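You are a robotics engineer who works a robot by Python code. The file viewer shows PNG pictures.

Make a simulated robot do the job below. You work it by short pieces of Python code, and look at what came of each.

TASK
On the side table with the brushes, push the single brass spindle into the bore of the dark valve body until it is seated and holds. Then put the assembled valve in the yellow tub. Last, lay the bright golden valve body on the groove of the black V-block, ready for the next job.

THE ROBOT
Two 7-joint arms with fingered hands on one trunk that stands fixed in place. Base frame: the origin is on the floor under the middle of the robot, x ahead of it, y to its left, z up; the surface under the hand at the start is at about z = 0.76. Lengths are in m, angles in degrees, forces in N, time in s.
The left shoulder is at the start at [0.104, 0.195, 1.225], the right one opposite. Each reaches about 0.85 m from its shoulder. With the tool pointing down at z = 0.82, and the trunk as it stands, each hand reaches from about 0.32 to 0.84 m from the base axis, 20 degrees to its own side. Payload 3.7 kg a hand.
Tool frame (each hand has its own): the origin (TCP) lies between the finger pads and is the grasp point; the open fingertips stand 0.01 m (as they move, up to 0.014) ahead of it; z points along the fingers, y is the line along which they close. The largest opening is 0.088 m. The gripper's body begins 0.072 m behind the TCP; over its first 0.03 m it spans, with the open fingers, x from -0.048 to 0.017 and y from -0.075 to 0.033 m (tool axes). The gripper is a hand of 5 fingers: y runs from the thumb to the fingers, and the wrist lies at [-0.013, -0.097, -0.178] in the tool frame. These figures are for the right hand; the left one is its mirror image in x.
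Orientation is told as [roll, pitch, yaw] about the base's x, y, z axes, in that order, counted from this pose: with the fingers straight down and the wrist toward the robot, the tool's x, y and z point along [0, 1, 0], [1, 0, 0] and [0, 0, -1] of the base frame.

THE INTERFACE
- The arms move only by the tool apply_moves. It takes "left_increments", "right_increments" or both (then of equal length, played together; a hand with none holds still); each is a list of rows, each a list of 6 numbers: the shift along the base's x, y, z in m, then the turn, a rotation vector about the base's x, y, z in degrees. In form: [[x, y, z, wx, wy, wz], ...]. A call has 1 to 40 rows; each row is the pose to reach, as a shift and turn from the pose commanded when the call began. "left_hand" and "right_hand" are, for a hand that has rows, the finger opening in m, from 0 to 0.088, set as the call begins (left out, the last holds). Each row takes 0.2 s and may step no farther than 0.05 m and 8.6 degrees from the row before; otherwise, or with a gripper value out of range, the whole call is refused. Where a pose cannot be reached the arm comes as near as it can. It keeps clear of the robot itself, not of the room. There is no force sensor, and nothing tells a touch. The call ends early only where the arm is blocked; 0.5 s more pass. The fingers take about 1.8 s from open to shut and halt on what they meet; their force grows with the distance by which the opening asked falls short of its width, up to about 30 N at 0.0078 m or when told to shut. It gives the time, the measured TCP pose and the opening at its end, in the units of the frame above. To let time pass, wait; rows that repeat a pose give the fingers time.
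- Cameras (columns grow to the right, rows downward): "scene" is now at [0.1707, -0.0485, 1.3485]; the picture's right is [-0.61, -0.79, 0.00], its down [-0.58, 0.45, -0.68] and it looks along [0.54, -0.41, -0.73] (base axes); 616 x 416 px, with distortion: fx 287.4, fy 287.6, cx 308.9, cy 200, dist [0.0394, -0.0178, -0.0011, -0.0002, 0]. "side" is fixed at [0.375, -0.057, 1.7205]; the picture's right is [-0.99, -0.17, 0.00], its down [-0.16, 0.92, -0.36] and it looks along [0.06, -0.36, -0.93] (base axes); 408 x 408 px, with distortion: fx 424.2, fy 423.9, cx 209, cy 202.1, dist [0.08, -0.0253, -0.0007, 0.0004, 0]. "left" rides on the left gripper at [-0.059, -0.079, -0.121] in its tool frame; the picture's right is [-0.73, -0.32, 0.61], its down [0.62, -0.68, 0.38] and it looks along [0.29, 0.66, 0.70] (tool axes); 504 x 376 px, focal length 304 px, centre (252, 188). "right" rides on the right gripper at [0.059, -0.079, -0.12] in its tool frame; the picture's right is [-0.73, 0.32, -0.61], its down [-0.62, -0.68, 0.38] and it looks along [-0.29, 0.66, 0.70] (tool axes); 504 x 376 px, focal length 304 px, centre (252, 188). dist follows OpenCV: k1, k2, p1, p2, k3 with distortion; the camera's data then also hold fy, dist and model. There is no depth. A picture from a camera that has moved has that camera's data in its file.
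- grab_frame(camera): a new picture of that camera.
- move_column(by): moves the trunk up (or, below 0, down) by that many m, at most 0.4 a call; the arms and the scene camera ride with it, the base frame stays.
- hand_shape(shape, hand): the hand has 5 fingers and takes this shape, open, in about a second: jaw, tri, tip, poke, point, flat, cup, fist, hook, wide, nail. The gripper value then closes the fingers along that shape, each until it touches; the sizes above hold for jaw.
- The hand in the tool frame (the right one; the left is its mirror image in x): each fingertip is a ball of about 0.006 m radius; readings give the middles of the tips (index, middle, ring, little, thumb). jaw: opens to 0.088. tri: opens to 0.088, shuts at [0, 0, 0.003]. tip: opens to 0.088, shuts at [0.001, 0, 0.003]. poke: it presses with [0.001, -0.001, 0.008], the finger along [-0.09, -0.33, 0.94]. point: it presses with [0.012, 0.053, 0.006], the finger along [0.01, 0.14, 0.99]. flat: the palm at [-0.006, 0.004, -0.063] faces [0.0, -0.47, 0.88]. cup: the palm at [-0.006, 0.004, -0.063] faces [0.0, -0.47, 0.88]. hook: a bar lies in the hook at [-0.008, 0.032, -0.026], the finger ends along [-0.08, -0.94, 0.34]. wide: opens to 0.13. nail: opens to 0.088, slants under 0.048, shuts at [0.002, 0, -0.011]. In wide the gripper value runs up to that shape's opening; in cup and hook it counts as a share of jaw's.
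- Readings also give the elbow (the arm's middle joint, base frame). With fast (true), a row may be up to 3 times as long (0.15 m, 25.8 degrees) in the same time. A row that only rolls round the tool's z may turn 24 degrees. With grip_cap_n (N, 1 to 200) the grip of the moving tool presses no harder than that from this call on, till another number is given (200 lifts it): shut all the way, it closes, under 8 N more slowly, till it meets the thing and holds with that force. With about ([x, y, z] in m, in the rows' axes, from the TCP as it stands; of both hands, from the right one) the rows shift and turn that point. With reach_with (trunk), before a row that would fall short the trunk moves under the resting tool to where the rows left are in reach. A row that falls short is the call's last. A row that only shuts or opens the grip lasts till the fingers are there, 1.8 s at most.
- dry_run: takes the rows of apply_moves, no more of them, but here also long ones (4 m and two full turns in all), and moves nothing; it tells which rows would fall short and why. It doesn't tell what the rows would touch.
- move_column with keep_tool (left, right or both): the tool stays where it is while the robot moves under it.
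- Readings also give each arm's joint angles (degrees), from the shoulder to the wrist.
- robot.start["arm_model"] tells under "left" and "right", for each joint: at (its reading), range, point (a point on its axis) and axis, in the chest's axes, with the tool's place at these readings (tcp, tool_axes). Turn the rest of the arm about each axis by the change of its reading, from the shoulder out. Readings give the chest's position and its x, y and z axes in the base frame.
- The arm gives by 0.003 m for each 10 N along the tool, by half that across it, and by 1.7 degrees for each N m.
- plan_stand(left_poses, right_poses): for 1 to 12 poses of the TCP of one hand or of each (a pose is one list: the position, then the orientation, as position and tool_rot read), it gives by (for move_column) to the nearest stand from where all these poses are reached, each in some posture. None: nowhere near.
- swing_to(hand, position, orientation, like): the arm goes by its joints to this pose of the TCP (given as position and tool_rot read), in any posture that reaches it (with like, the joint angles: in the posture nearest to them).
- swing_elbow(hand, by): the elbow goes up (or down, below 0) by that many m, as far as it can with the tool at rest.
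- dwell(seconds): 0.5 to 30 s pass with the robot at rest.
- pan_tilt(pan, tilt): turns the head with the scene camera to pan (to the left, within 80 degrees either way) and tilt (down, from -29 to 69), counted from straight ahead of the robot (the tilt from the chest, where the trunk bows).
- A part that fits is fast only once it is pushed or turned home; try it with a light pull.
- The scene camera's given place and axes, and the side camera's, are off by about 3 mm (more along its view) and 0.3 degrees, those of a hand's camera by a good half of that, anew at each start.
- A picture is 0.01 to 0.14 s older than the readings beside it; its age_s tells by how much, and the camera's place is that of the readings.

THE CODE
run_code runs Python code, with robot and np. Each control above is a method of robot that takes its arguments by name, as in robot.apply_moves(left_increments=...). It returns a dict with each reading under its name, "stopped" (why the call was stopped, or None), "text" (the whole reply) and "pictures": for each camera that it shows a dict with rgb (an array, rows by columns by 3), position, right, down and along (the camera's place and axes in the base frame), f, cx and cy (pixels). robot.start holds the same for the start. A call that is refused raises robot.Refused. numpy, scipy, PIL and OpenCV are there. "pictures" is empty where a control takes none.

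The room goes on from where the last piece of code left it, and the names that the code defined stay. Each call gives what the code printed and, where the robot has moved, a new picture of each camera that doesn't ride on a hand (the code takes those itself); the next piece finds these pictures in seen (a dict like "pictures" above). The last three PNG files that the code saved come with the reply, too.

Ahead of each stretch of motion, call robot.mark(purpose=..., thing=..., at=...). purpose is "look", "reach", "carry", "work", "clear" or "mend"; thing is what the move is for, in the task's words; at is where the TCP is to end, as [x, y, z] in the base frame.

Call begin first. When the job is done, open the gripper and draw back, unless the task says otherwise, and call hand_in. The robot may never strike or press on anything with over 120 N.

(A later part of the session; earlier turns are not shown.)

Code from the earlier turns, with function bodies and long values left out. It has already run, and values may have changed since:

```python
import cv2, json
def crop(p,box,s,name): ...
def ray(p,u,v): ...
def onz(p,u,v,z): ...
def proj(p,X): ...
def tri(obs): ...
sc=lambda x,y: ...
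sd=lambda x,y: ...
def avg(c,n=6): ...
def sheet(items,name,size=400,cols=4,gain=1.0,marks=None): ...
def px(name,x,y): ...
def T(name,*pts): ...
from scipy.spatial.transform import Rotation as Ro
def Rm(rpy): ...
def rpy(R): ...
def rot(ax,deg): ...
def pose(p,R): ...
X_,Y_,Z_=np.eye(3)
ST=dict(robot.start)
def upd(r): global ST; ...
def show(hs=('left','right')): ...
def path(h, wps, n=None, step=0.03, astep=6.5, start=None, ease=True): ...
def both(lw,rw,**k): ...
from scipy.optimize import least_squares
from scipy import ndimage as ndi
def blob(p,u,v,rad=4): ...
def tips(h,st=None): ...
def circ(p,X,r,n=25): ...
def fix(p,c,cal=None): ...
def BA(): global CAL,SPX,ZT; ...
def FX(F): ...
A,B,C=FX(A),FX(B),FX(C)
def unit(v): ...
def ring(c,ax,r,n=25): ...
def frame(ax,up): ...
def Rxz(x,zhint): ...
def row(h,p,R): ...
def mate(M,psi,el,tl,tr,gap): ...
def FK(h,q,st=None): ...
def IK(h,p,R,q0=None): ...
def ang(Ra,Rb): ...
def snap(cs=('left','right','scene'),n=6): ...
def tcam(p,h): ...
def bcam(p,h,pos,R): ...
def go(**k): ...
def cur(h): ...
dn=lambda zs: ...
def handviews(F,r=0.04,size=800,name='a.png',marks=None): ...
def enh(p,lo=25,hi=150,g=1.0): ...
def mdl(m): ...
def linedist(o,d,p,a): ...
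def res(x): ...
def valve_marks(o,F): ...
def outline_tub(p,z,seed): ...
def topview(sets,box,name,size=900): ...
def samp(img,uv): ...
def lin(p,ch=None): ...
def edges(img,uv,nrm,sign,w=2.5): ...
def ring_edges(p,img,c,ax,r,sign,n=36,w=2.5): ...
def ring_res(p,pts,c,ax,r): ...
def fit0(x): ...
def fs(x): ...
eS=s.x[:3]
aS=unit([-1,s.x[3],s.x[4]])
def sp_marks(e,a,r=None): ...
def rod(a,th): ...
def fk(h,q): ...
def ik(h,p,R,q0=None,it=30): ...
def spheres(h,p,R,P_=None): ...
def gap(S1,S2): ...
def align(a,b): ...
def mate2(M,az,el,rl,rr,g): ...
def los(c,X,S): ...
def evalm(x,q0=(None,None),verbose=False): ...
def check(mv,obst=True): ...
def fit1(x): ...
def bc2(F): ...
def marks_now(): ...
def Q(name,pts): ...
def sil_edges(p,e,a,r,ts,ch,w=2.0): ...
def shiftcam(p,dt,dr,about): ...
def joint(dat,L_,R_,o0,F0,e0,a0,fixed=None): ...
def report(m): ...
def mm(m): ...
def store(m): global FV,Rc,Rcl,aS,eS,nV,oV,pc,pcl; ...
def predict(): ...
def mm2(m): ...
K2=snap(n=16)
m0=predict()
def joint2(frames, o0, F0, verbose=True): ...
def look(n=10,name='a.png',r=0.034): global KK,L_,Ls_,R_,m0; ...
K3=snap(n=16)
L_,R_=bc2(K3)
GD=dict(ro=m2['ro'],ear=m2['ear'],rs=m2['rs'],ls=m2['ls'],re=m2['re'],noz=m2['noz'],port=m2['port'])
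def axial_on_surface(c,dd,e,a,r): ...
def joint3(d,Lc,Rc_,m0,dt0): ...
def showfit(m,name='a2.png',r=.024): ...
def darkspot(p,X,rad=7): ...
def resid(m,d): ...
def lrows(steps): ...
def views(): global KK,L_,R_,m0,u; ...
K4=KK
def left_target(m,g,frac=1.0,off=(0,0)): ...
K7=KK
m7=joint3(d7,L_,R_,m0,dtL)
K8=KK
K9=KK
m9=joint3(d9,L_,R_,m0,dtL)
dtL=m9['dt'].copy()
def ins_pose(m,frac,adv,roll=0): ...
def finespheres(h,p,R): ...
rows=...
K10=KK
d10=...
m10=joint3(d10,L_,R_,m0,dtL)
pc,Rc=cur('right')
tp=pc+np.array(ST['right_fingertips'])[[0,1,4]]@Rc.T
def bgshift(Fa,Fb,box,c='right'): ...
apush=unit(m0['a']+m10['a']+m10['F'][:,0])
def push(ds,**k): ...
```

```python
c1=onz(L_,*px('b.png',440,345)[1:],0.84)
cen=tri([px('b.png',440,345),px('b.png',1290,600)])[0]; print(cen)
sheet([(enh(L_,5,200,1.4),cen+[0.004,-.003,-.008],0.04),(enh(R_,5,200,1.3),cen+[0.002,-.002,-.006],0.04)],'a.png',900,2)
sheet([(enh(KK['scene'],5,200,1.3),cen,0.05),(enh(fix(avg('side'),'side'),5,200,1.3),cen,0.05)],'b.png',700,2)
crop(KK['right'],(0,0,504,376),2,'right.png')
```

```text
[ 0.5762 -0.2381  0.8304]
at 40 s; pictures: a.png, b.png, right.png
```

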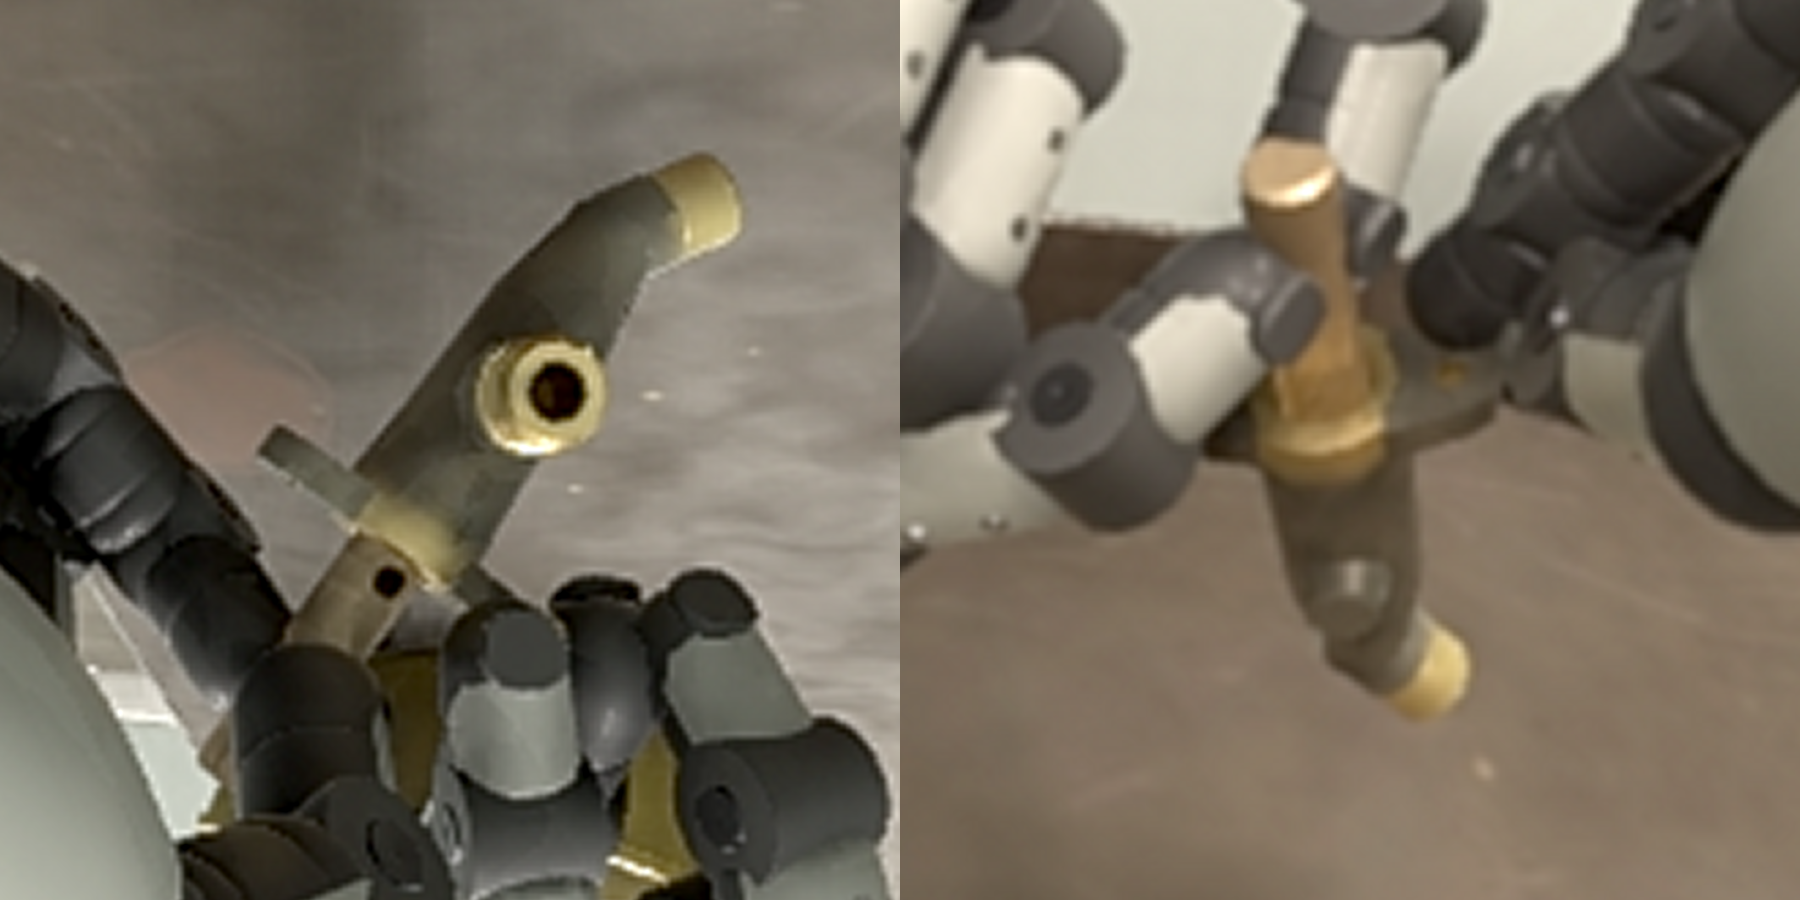

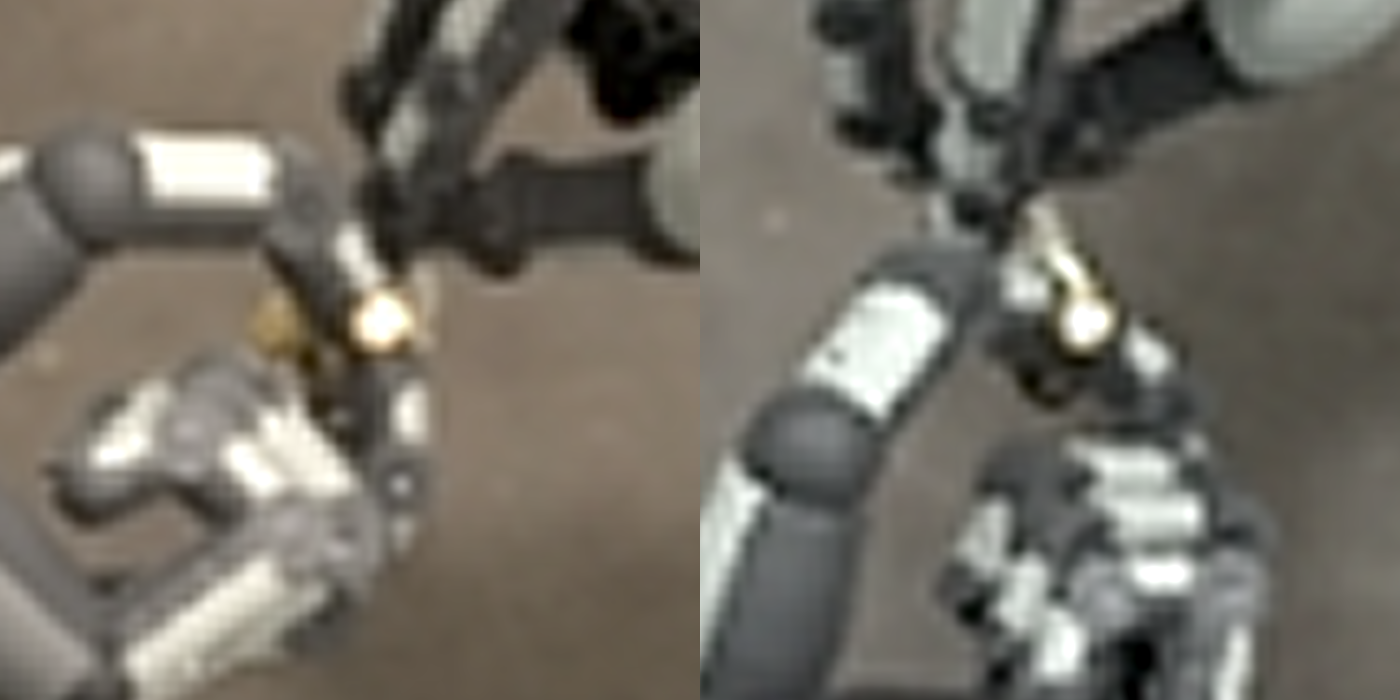

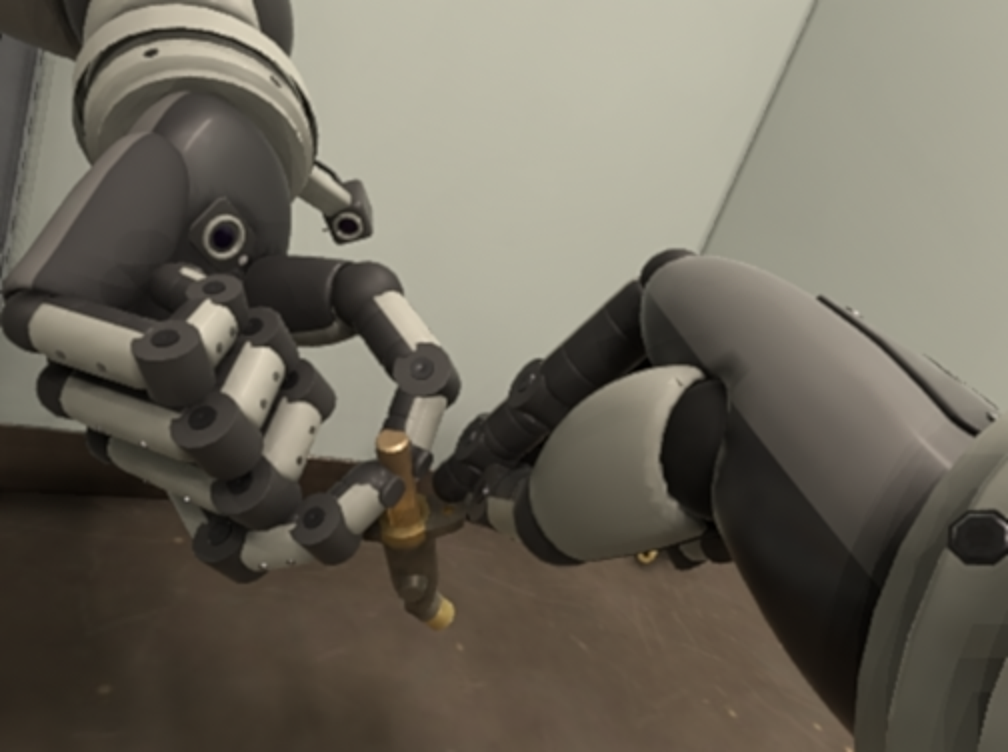

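```python
SC=KK['scene']
obsA=dict(L=dict(port=Q('a.png',[(558,392)])[0],noz=Q('a.png',[(700,205)])[0],hole=Q('a.png',[(388,581)])[0],earcorner=Q('a.png',[(257,452)])[0],sil=Q('a.png',[(288,622),(358,538),(368,660),(418,592)]),face=Q('a.png',[(300,484),(350,520),(440,588)]),body=Q('a.png',[(362,462),(440,358),(480,558),(530,468)])),
 R=dict(earT=Q('a.png',[(1452,373)])[0],noz=Q('a.png',[(1428,672)])[0],rear=Q('a.png',[(1288,170)])[0],boss=Q('a.png',[(1345,608)])[0],sil=Q('a.png',[(1246,215),(1340,200),(1276,410),(1362,380)]),body=Q('a.png',[(1268,490),(1288,590),(1412,450),(1420,540)])),
 S=dict(rear=Q('b.png',[(383,322)])[0],port=Q('b.png',[(268,325)])[0]))
def fitA(obs,cams,o0,F0,dt0,depth0=12.5,rigid=True):
    def un(x):
        o=o0+x[:3]/1e3; F=Ro.from_rotvec(x[3:6],degrees=True).as_matrix()@F0; a=unit(F@[1,np.radians(x[7]),np.radians(x[8])])
        m=dict(GD,o=o,F=F,a=a,e=o+a*x[6]/1e3,dt=x[9:15]); m.update(cams)
        if 'L' in cams: m['L']=shiftcam(cams['L'],x[9:12]/1e3,np.radians(x[12:15]),o0)
        if 'S' in cams: m['S']=shiftcam(cams['S'],x[15:18]/1e3,np.zeros(3),o0)
        return m
    def res(x):
        m=un(x);o,F=m['o'],m['F'];r=[]
        for k,q in obs.items():
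            p=m[k]; W=2 if k=='S' else 1
            for n,X,w in(('earB',o-F[:,2]*m['ear'],1),('earT',o+F[:,2]*m['ear'],1),('noz',o+F@m['noz'],.7),('port',o+F@m['port'],.7),('boss',o+F@[.02,-.0088,0],.3),('rear',m['e']-m['ls']*m['a'],.4)):
                if n in q: r+=list((proj(p,X)[0]-q[n])*w*W)
            if 'hole' in q: r.append((axial_on_surface(*ray(p,*q['hole']),m['e'],m['a'],m['rs'])-m['hole'])*2000)
            if 'earcorner' in q:
                ce=o-F[:,2]*m['ear']; n_=unit(np.cross(ce-p['position'],F[:,0])); n_*=-np.sign(n_@F[:,2]); r+=list((proj(p,ce+n_*m['re'])[0]-q['earcorner'])*.8)
            for uv in q.get('sil',[]): r.append((linedist(*ray(p,*uv),m['e'],m['a'])-m['rs'])*2000)
            for uv in q.get('body',[]): r.append((linedist(*ray(p,*uv),o,F[:,0])-.0065)*1000)
        r+=list((m['dt']-dt0)*[.3,.3,.3,1,1,1])+list(x[15:18]*.4)+list(x[7:9]*.15)+list(x[:6]*.003)+[(x[6]-depth0)*.01]
        return np.array(r)
    s=least_squares(res,np.r_[np.zeros(6),depth0,0,0,dt0,0,0,0]); sd=np.sqrt(np.diag(np.linalg.inv(s.jac.T@s.jac))*max(.04,np.mean(s.fun**2)*1.5))
    print('rms %.2f'%np.sqrt(np.mean(s.fun**2)),'depth, angles',s.x[6:9].round(2),'sd',sd[:9].round(2),'cam',s.x[9:].round(1)); return un(s.x)
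ax0=unit([0.3,-0.1,-0.95]); py0=unit(L_['position']-cen); py0=unit(py0-ax0*(py0@ax0))
mA=fitA(obsA,dict(L=L_,R=R_,S=SC),cen,np.array([ax0,py0,np.cross(ax0,py0)]).T,m7['dt'])
print(mA['o'],mA['F'],'rear',mA['e']-mA['ls']*mA['a'],sep='\n')
mk=mm2(mA)+valve_marks(mA['o'],mA['F'])[2:]
sheet([(enh(mA['L'],5,200,1.4),cen+[0.004,-.003,-.008],0.04),(enh(R_,5,200,1.3),cen+[0.002,-.002,-.006],0.04)],'a2.png',900,2,marks=mk)
for h in('left','right'):
    p_,R__=cur(h); tp=p_+np.array(ST[h+'_fingertips'])[[0,1,4]]@R__.T+(mA['dt'][:3]/1e3 if h=='left' else 0); print(h,'tips in valve frame',(tp-mA['o'])@mA['F']*1000)
print(cur('left'),cur('right'))
```

```text
rms 0.36 depth, angles [12.33  0.55 -1.65] sd [0.9  0.26 0.56 0.52 0.48 0.88 0.29 1.42 0.66] cam [-4.5  2.   1.1  0.2 -0.2  0.3  1.1  1.1  0.3]
[ 0.571  -0.2376  0.8329]
[[ 0.4404  0.8349  0.3301]
 [-0.2521  0.4678 -0.8471]
 [-0.8617  0.2898  0.4165]]
rear
[ 0.5601 -0.232   0.8545]
left tips in valve frame [[-14.1713  -5.4063  -4.8325]
 [-31.7875  18.5261 -31.9753]
 [-16.0215   4.0706   0.7258]]
right tips in valve frame [[-1.4802  8.8982 13.1502]
 [ 9.3569 10.0975 24.7652]
 [ 3.9558  6.931  21.1845]]
(array([ 0.5607, -0.2448,  0.8465]), array([[-0.8046, -0.5513, -0.2208],
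       [ 0.1873,  0.1173, -0.9753],
       [ 0.5635, -0.826 ,  0.0089]])) (array([ 0.5827, -0.2506,  0.8415]), array([[-0.3664,  0.8162,  0.4467],
       [ 0.8497,  0.098 ,  0.518 ],
       [ 0.379 ,  0.5694, -0.7294]]))
at 40 s; pictures: a2.png
```

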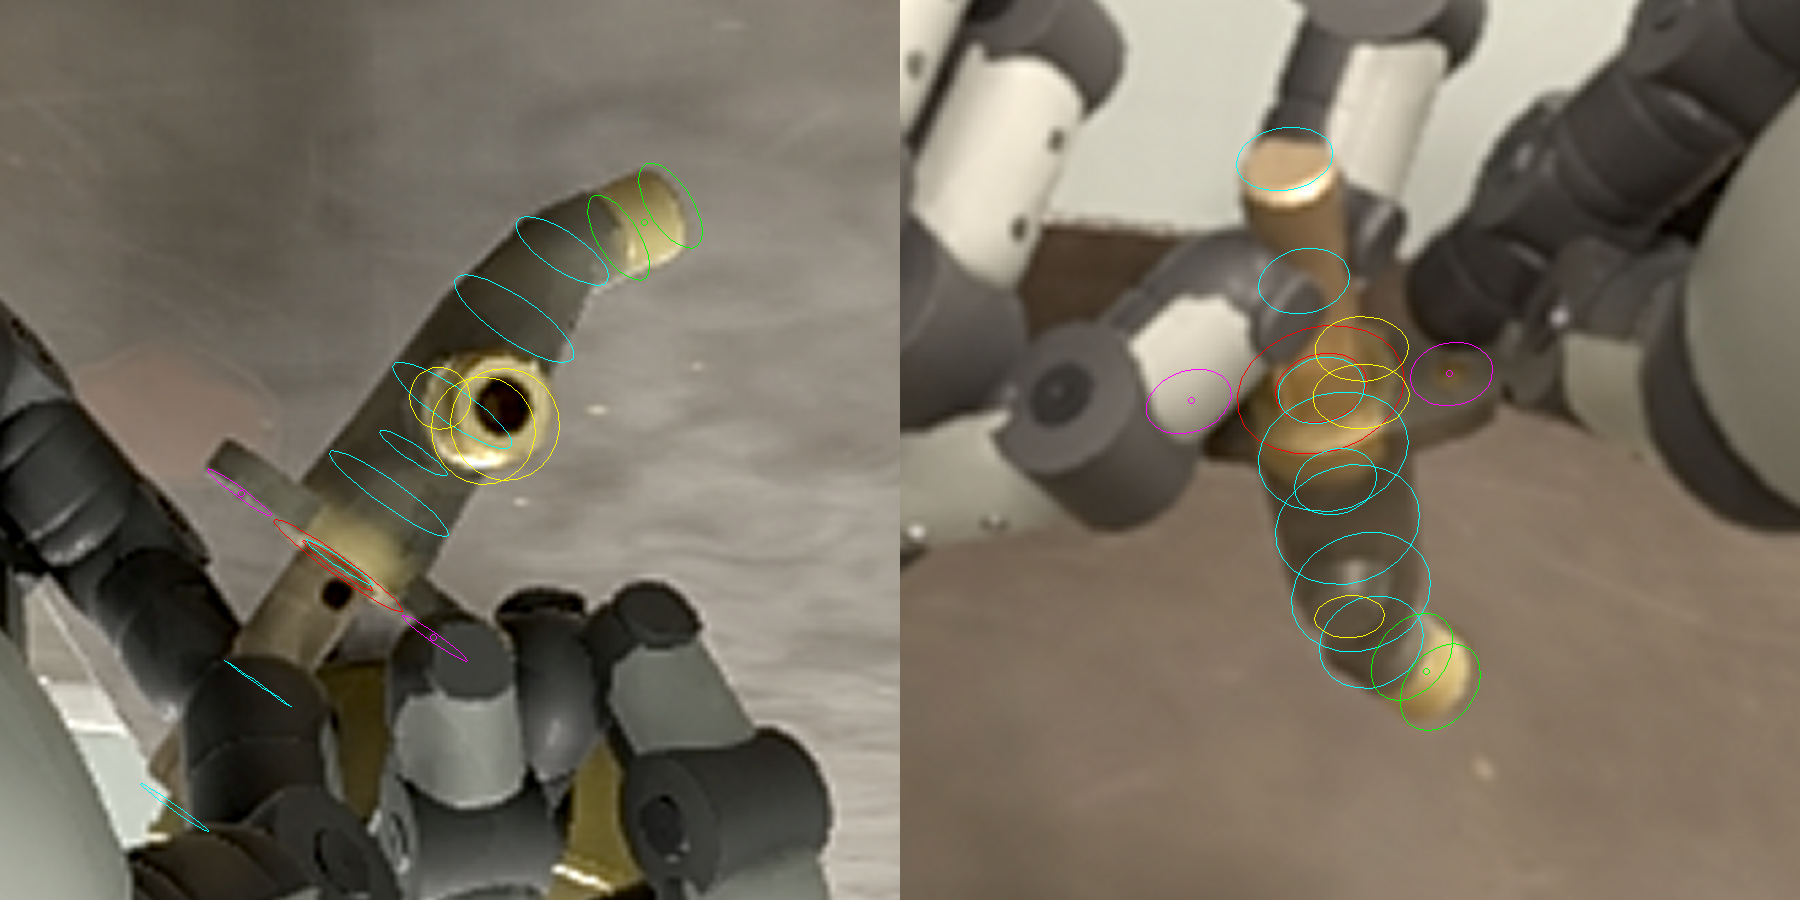

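```python
pcl,Rcl=cur('left'); dL=mA['dt'][:3]/1e3
# assembly in the left tool frame
oL=(mA['o']-dL-pcl)@Rcl; FL=Rcl.T@mA['F']; print(oL,FL)
na=unit([np.cos(.38),0,np.sin(.38)]); nozring=ring(GD['noz']+.003*na,na,.0043); rearV=np.array([.0123-GD['ls'],0,0])
foot=nozring[np.argmax(nozring@unit([1,0,.05]))]; print('foot',foot,'len',np.linalg.norm(foot-rearV))
strut=FL@unit(foot-rearV)
Rv=align(Rcl@strut,-Z_)@Rcl; print(rpy(Rv),ang(Rv,Rcl))
for yaw in(0,-30,-60,-90,-120,-150):
  for R_t,nm in((Rv,'upright'),(rot(Rcl@FL[:,0],-90)@Rcl,'rolled')):
    Rt=rot(Z_,yaw)@R_t; pt=np.array([0.365,-0.46,0.775])-Rt@(oL+FL@foot)
    q,e,mg,Pl=ik('left',pt,Rt,it=40)
    print(yaw,nm,(Rt@[.013,-.097,-.178]).round(2),q.round(),round(e,3),robot.plan_stand(left_poses=[pose(pt,Rt)])['by'])
```

```text
[-0.0193  0.0046 -0.0085] [[-0.8871 -0.4208 -0.1895]
 [ 0.4395 -0.6448 -0.6254]
 [ 0.141  -0.638   0.757 ]]
foot [0.0472 0.0008 0.0017] len 0.07209658432245508
[ 80.3928  24.6722 160.9411] 31.964067677057354
0 upright [0.12 0.14 0.08] [ 88. -23. -98.  44. 137. -57. 167.] 0.155 None
0 rolled [-0.16  0.13 -0.02] [ 31. -23. -94.  56.  84.  45. 162.] 0.117 None
-30 upright [0.18 0.06 0.08] [ 88. -23. -92.  17. 130. -96. 149.] 0.337 None
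-30 rolled [-0.07  0.19 -0.02] [ 47. -19. -92.  73.  89.  15. 172.] 0.002 0.0
-60 upright [ 0.18 -0.04  0.08] [  91.  -23.  -92.   22.  124. -111.  143.] 0.378 None
-60 rolled [ 0.03  0.2  -0.02] [ 56. -18. -82.  66. 133. -29. 137.] 0.0 0.0
-90 upright [ 0.14 -0.12  0.08] [  96.  -23. -103.   22.  114. -115.  125.] 0.452 None
-90 rolled [ 0.13  0.16 -0.02] [ 70. -23. -78.  25. 138. -76. 133.] 0.123 None
-120 upright [ 0.06 -0.18  0.08] [  93.  -23. -122.   21.   94. -115.   93.] 0.551 None
-120 rolled [ 0.19  0.07 -0.02] [ 78. -21. -79.  21. 136. -99. 139.] 0.266 None
-150 upright [-0.04 -0.18  0.08] [  82.  -23. -131.   21.   68. -115.   58.] 0.57 None
-150 rolled [ 0.2  -0.03 -0.02] [  84.  -19.  -81.   21.  134. -111.  141.] 0.323 None
at 40 s; pictures: scene, side
```

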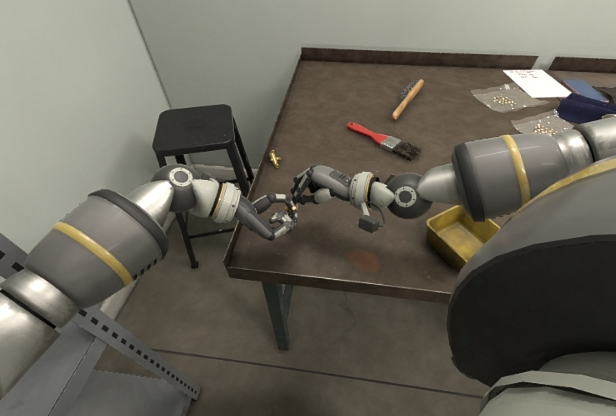

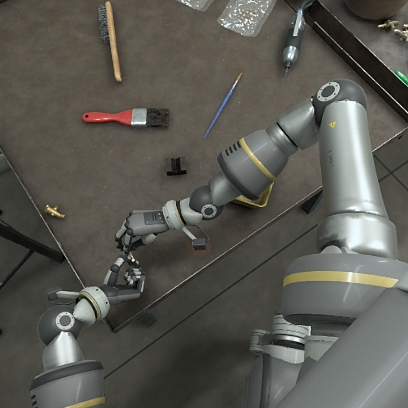

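```python
print('rim top near corner',tri([(C['right'],603/2,108/2),(B['scene'],224,261),(B['left'],709/2,480/2)]))
rimA=[onz(B['left'],x/2,y/2,0.79) for x,y in[(709,480),(803,5)]]; print(rimA,[onz(A['right'],x/2,y/2,0.79) for x,y in[(5,45),(400,140),(710,223)]])
footT=oL+FL@foot; rearT=oL+FL@rearV
for lean in(0,8):
  for yaw in(0,12,24):
    Rt=rot(Z_,yaw)@Ro.from_rotvec(Ro.from_matrix(Rv@Rcl.T).as_rotvec()*(1-lean/32)).as_matrix()@Rcl; pt=np.array([0.588,-0.252,ZT])-Rt@footT
    q,e,mg,Pl=ik('left',pt,Rt,it=30); S1=spheres('left',pt,Rt,Pl); lo=S1[:,2]-S1[:,3]
    print(lean,yaw,pt,q.round(),round(e,4),round(mg),'cam',S1[14].round(3),'lowest',np.argsort(lo)[:3],np.sort(lo)[:3].round(3),'top',pt+Rt@rearT,'elbow',Pl[3].round(2))
```

```text
rim top near corner (array([ 0.5854, -0.096 ,  0.7835]), [0.0026, 0.0011, 0.0017])
[array([ 0.5806, -0.0972,  0.79  ]), array([ 0.8776, -0.3906,  0.79  ])] [array([ 0.6072, -0.1121,  0.79  ]), array([ 0.8302, -0.3269,  0.79  ]), array([ 1.2524, -0.7593,  0.79  ])]
0 0 [ 0.5807 -0.2615  0.8248] [ 94. -22. -85.  16. 136. -94. 145.] 0.0001 1 cam [ 0.718 -0.162  0.823  0.025] lowest [14  7  6] [0.798 0.801 0.802] top [ 0.588  -0.252   0.8318] elbow [0.46 0.04 1.  ]
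0 12 [ 0.5829 -0.2628  0.8248] [ 93.  -6. -88.  49. 140. -69. 159.] 0.0 13 cam [ 0.697 -0.137  0.823  0.025] lowest [14  7  6] [0.798 0.801 0.802] top [ 0.588  -0.252   0.8318] elbow [0.49 0.13 0.98]
0 24 [ 0.5852 -0.2636  0.8248] [ 95.   2. -95.  64. 144. -49. 165.] 0.0 7 cam [ 0.671 -0.117  0.823  0.025] lowest [14  7  6] [0.798 0.801 0.802] top [ 0.588  -0.252   0.8318] elbow [0.49 0.17 0.99]
8 0 [ 0.5729 -0.257   0.824 ] [ 93. -10. -86.  40. 135. -81. 146.] 0.0 13 cam [ 0.71  -0.157  0.832  0.025] lowest [7 8 6] [0.795 0.796 0.796] top [ 0.5793 -0.2469  0.8311] elbow [0.48 0.11 0.99]
8 12 [ 0.5743 -0.26    0.824 ] [ 94.  -1. -91.  58. 139. -61. 155.] 0.0 17 cam [ 0.688 -0.134  0.832  0.025] lowest [7 8 6] [0.795 0.796 0.796] top [ 0.5785 -0.2489  0.8311] elbow [0.49 0.16 0.99]
8 24 [ 0.5763 -0.2627  0.824 ] [ 97.   4. -99.  71. 144. -41. 161.] 0.0 11 cam [ 0.661 -0.116  0.832  0.025] lowest [7 8 6] [0.795 0.796 0.796] top [ 0.578  -0.2509  0.8311] elbow [0.5  0.19 1.  ]
at 40 s; pictures: none, as the robot has not moved
```

```python
pcl,Rcl=cur('left'); pc,Rc=cur('right')
Rt=rot(Z_,10)@Ro.from_rotvec(Ro.from_matrix(Rv@Rcl.T).as_rotvec()*(1-3/32)).as_matrix()@Rcl
footW=np.array([0.590,-0.247,ZT]); pt=footW+[0,0,.002]-dL*0-Rt@footT; topW=pt+Rt@rearT
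fdir=unit([-0.09,-0.33,0.94]); PK=np.array([0.001,-0.001,0.008])
for yaw in(20,35,50):
    Rb=Rm([0,0,yaw]); Rp=align(Rb@fdir,-Z_)@Rb; pp=topW-Rp@PK
    q,e,mg,Pr=ik('right',pp,Rp,it=30); ql,_,_,Pl=ik('left',pt,Rt,it=30)
    S2=spheres('right',pp,Rp,Pr); print(yaw,round(ang(Rp,Rc)),q.round(),round(mg),'gap',round(gap(spheres('left',pt,Rt,Pl),S2[[2,3]+list(range(7,len(S2)))]),3),'low',(S2[:,2]-S2[:,3])[7:].min().round(3))
Rb=Rm([0,0,30]); Rp=align(Rb@fdir,-Z_)@Rb; hov=topW+[0,-0.005,.05]-Rp@PK
dz=np.array([0,0,-.026]); away=unit([0.415,-0.546,0.72])
r1=[[0,0,z,0,0,0] for z in(-.004,-.012,-.021,-.026)]
def addrows(first,second,p0,R0_,p1,R1):
    return first+[list(map(float,np.r_[p1+np.array(s[:3])-p0,Ro.from_matrix(Ro.from_rotvec(s[3:],degrees=True).as_matrix()@R1@R0_.T).as_rotvec(degrees=True)])) for s in second]
n2=11
rr=path('right',[(pc+dz+.02*away,Rc),(pc+dz+.035*away+[0,0,.025],Ro.from_rotvec(Ro.from_matrix(Rp@Rc.T).as_rotvec()*.4).as_matrix()@Rc),(hov,Rp)],n=n2,start=(pc+dz,Rc),step=.012)
f0=pcl+dz+Rcl@footT; ll=[]
for k in range(1,n2+1):
    t=np.clip((k-2)/(n2-2),0,1); t=t*t*(3-2*t); dR=Ro.from_rotvec(Ro.from_matrix(Rt@Rcl.T).as_rotvec()*t)
    Rk=dR.as_matrix()@Rcl; pk=f0+(footW+[0,0,.002]-f0)*t-Rk@footT; ll.append(list(map(float,np.r_[pk-pcl-dz,dR.as_rotvec(degrees=True)])))
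mv=dict(left_increments=addrows(r1,ll,pcl,Rcl,pcl+dz,Rcl),right_increments=addrows(r1,rr,pc,Rc,pc+dz,Rc))
print('foot before',f0); check(mv)
```

```text
20 25 [  95.   84.  -96.  132.  164.   28. -107.] 0 gap 0.032 low 0.869
35 30 [ 101.   84. -100.  122.   63.  -12.   17.] 22 gap 0.03 low 0.869
50 40 [ 56.  79. -47. 114. 113. -28. -42.] 30 gap 0.028 low 0.869
foot before [ 0.5975 -0.2526  0.766 ]
rows 15 gap [0.    0.    0.    0.    0.002 0.008 0.014 0.019 0.021 0.024 0.029 0.034
 0.041 0.044 0.043] low [0.7756 0.8027] [ 94.  -4. -88.  50. 139. -70. 156.] [ 102.   89.  -89.  140.  164.   30. -145.]
['right hand would fall short: row 12, 13, 14, 15 (row 12: joint 5 at its end (1 is at the shoulder); short by 0.007 m and 4.0 degrees; another posture of the arm reaches the last pose; with reach_with the robot looks for a place from which the rows are in reach)']
at 40 s; pictures: scene, side
```

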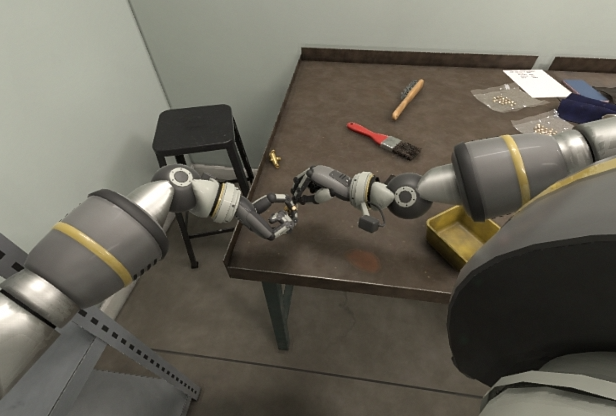

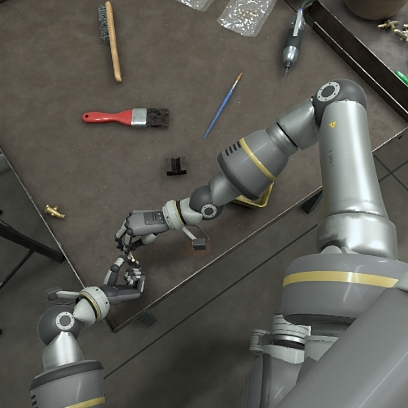

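```python
def mk_mv(Rp):
    hov=topW+[0,-0.005,.05]-Rp@PK
    rr=path('right',[(pc+dz+.02*away,Rc),(pc+dz+.035*away+[0,0,.025],Ro.from_rotvec(Ro.from_matrix(Rp@Rc.T).as_rotvec()*.4).as_matrix()@Rc),(hov,Rp)],n=n2,start=(pc+dz,Rc),step=.012)
    return dict(left_increments=addrows(r1,ll,pcl,Rcl,pcl+dz,Rcl),right_increments=addrows(r1,rr,pc,Rc,pc+dz,Rc))
for yaw in(10,25,45,55,65):
  for lean in(0,10):
    Rb=Rm([0,0,yaw]); Rp=align(Rb@fdir,-Z_)@Rb; Rp=Rp@rot(X_,lean); mv=mk_mv(Rp)
    q=None; Js=[]
    for b in mv['right_increments']+[row('right',topW-[0,0,.01]-Rp@PK,Rp)]:
        q,e,mg,_=ik('right',pc+b[:3],Ro.from_rotvec(b[3:],degrees=True).as_matrix()@Rc,q,6); Js.append(q)
    t=robot.dry_run(left_increments=mv['left_increments']+mv['left_increments'][-1:],right_increments=mv['right_increments']+[row('right',topW-[0,0,.01]-Rp@PK,Rp)])['text'].split('\n')[0][:110]
    print(yaw,lean,(Rp@fdir).round(2),round(ang(Rp,Rc)),Js[-2].round(),q.round(),t)
```

```text
10 0 [-0. -0. -1.] 26 [  75.   86.  -66.  142.  164.   46. -107.] [ 72.  81. -74. 134. 164.  41. -98.] right hand would fall short: row 12, 13, 14, 15, 16 (row 12: joint 5 at its end (1 is at the shoulder); short 
10 10 [-0.17 -0.03 -0.98] 33 [  90.   84.  -72.  144.  164.   60. -119.] [  85.   82.  -78.  142.  164.   56. -108.] right hand would fall short: row 10, 11, 12, 13, 14, 15, 16 (row 10: the arm can't take that pose from this po
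25 0 [-0. -0. -1.] 26 [  82.   89.  -72.  138.  164.   30. -135.] [  80.   85.  -79.  132.  164.   26. -115.] right hand would fall short: row 12, 13, 14, 15, 16 (row 12: joint 5 at its end (1 is at the shoulder); short 
25 10 [-0.16 -0.08 -0.98] 34 [ 109.   85.  -90.  144.  164.   53. -142.] [ 106.   85.  -94.  144.  164.   49. -125.] right hand would fall short: row 11, 12, 13, 14, 15, 16 (row 11: joint 3, 5 at its end (1 is at the shoulder);
45 0 [-0.  0. -1.] 37 [ 127.   85. -117.  120.  -66.   21.  148.] [ 117.   81. -117.  116.  -56.   12.  133.] every row is in reach
45 10 [-0.12 -0.13 -0.98] 44 [ 62.  78. -41. 119.  94. -45. -14.] [ 57.  75. -45. 116.  89. -39. -16.] every row is in reach
55 0 [ 0.  0. -1.] 44 [ 97.  83. -85. 114. -53.  33. 129.] [ 91.  80. -87. 110. -48.  27. 119.] every row is in reach
55 10 [-0.1  -0.14 -0.98] 51 [ 131.   79. -117.  114.  -62.   37.  142.] [ 123.   75. -119.  111.  -60.   28.  136.] every row is in reach
65 0 [-0. -0. -1.] 53 [ 93.  80. -79. 108. -46.  43. 118.] [ 87.  76. -81. 104. -43.  38. 109.] every row is in reach
65 10 [-0.07 -0.16 -0.98] 59 [110.  77. -93. 109. -58.  47. 131.] [104.  74. -96. 106. -57.  41. 125.] every row is in reach
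at 40 s; pictures: scene, side
```

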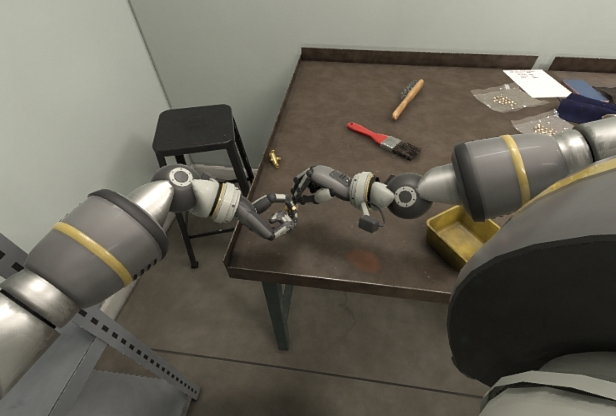

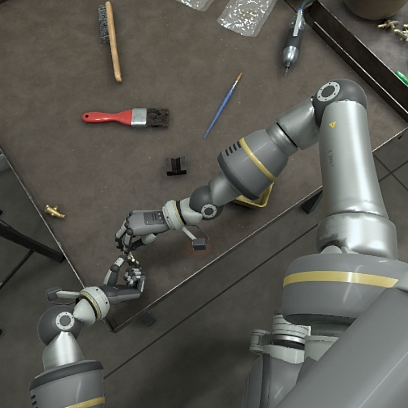

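```python
Rb=Rm([0,0,60]); Rp=align(Rb@fdir,-Z_)@Rb; mv=mk_mv(Rp)
def maxstep(rows):
    a=np.vstack([np.zeros(6),rows]); R_=Ro.from_rotvec(a[:,3:],degrees=True)
    return np.linalg.norm(np.diff(a[:,:3],axis=0),axis=1).max().round(3),np.degrees((R_[1:]*R_[:-1].inv()).magnitude()).max().round(1)
print(maxstep(mv['left_increments']),maxstep(mv['right_increments'])); check(mv)
if maxstep(mv['right_increments'])[1]<8.5:
    robot.mark(purpose='mend',thing='dark valve body with the spindle, stood on the table',at=[float(v) for v in pt])
    go(**mv); show(); print(np.array(ST['left_fingertips'])[[0,4]].ravel())
    KK=K12=snap(n=12); L_,R_=bc2(KK); pcl,Rcl=cur('left'); oW=pcl+Rcl@oL; FW=Rcl@FL
    mk=valve_marks(oW,FW)+sp_marks(oW+.0123*FW[:,0],FW[:,0],.0036)
    sheet([(enh(L_,5,200,1.4),oW+.01*FW[:,0],0.045),(enh(R_,5,200,1.3),oW,0.05)],'a.png',900,2,marks=mk)
    crop(KK['right'],(0,0,504,376),2,'right.png')
```

```text
(np.float64(0.009), np.float64(5.1)) (np.float64(0.012), np.float64(6.3))
rows 15 gap [0.    0.    0.    0.    0.003 0.01  0.018 0.023 0.028 0.033 0.035 0.038
 0.042 0.041 0.041] low [0.7756 0.8027] [ 94.  -4. -88.  50. 139. -70. 156.] [ 95.  82. -81. 111. -49.  38. 123.]
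['every row is in reach']
t 44.0 stopped None
left [0.5806, -0.2562, 0.8254] [81.1, 27.7, 171.3] 0.0002 nail J [91.8, -4.5, -84.5, 50.6, 134.2, -71.0, 157.9] elb [0.4848, 0.1364, 0.9789]
right [0.5864, -0.2545, 0.8906] [5.3, -19.4, 59.2] 0.0 tri J [92.7, 81.7, -78.9, 111.1, -48.9, 38.1, 122.5] elb [0.2624, -0.5203, 1.093]
[-0.0035  0.0049 -0.0107 -0.0001 -0.0063 -0.0125]
at 44 s; pictures: scene, side, a.png, right.png
```

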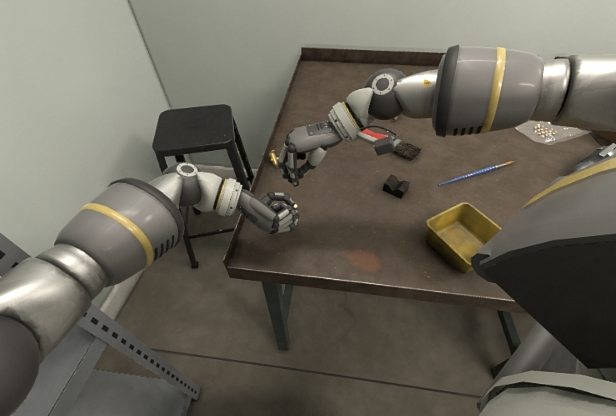

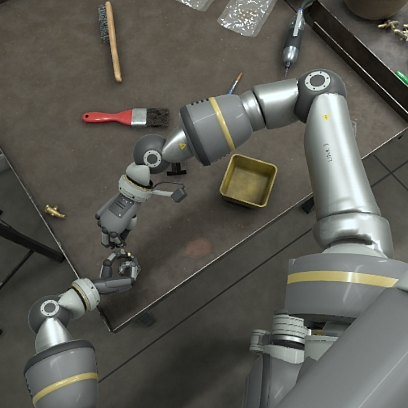

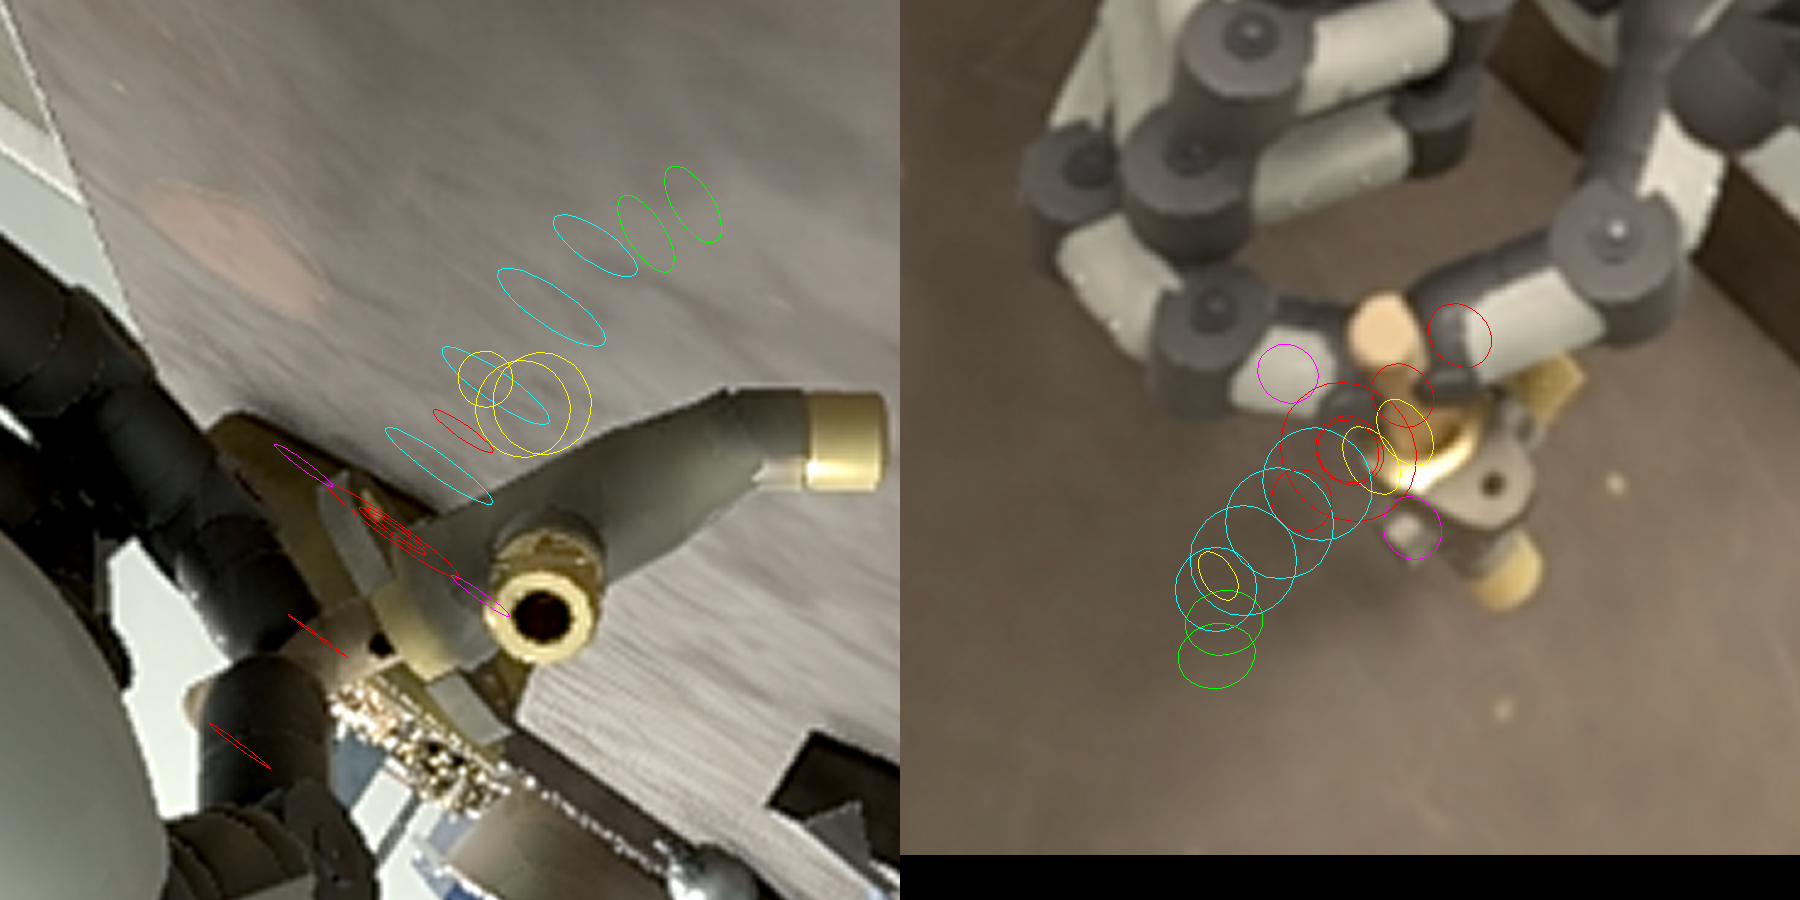

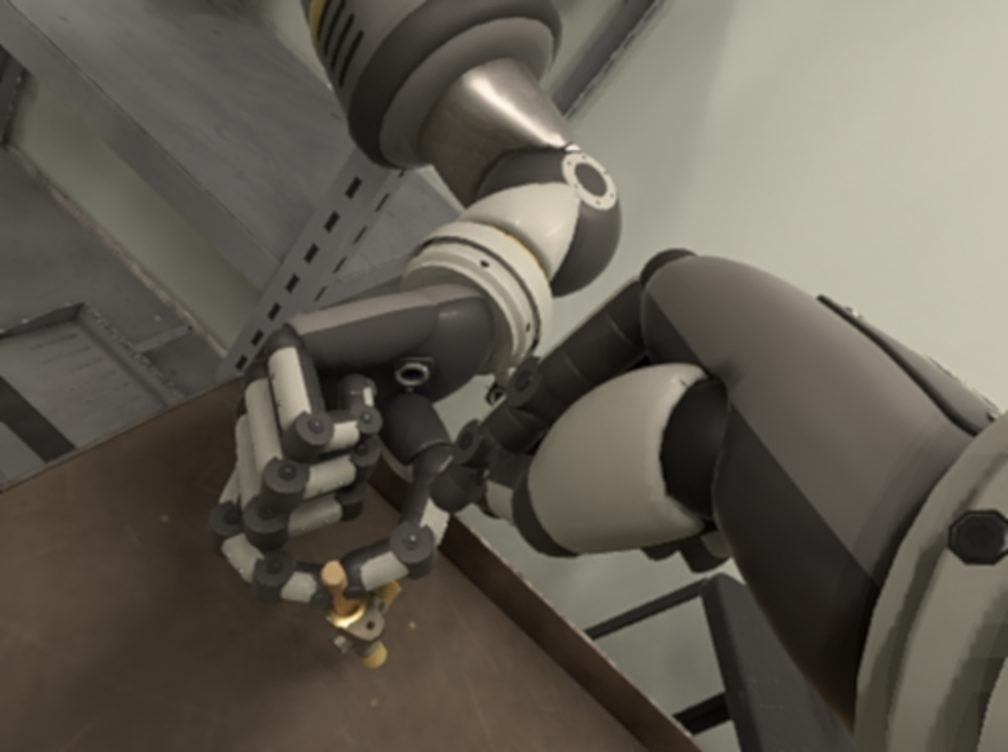

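```python
obsB=dict(L=dict(port=Q('a.png',[(543,615)])[0],noz=Q('a.png',[(845,442)])[0],hole=Q('a.png',[(382,645)])[0],earcorner=Q('a.png',[(317,488)])[0],sil=Q('a.png',[(290,648),(360,600),(330,692),(395,662)]),body=Q('a.png',[(440,522),(560,455),(470,665),(620,578)])),
 R=dict(earT=Q('a.png',[(1493,484)])[0],noz=Q('a.png',[(1507,573)])[0],rear=Q('a.png',[(1384,328)])[0],boss=Q('a.png',[(1402,528)])[0],port=Q('a.png',[(1568,368)])[0]))
F0=rot(L_['along'],28)@FW
mB=fitA(obsB,dict(L=L_,R=R_),oW,F0,np.array([-1.5,.2,1.2,0,0,0]))
print(mB['o'],mB['F'],'rear',mB['e']-mB['ls']*mB['a'],sep='\n')
nz=mB['o']+nozring@mB['F'].T; print('lowest nozzle point',nz[np.argmin(nz[:,2])])
mk=mm2(mB)+valve_marks(mB['o'],mB['F'])[2:]
sheet([(enh(mB['L'],5,200,1.4),mB['o']+.012*mB['F'][:,0],0.042),(enh(R_,5,200,1.3),mB['o']+.01*mB['F'][:,0],0.035)],'a2.png',900,2,marks=mk)
sheet([(enh(KK['scene'],5,200,1.3),mB['o'],0.04)],'b.png',600,2,marks=mk)
tp=pcl+np.array(ST['left_fingertips'])[[0,4]]@Rcl.T+mB['dt'][:3]/1e3; print('tips in valve frame',(tp-mB['o'])@mB['F']*1000)
```

```text
rms 1.30 depth, angles [14.09  5.62 15.72] sd [2.76 2.02 4.03 2.08 1.7  2.59 1.14 5.64 5.02] cam [-0.6 -0.3 -1.9  0.7 -0.1 -0.   0.   0.   0. ]
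[ 0.5946 -0.2452  0.8145]
[[ 0.5793  0.6825  0.4457]
 [-0.0314  0.5651 -0.8244]
 [-0.8145  0.4636  0.3488]]
rear
[ 0.5776 -0.2408  0.8294]
lowest nozzle point [ 0.6213 -0.2503  0.7762]
tips in valve frame [[-14.2263  -7.6849  -4.7319]
 [-16.2529   1.8904   1.9349]]
at 44 s; pictures: a2.png, b.png
```

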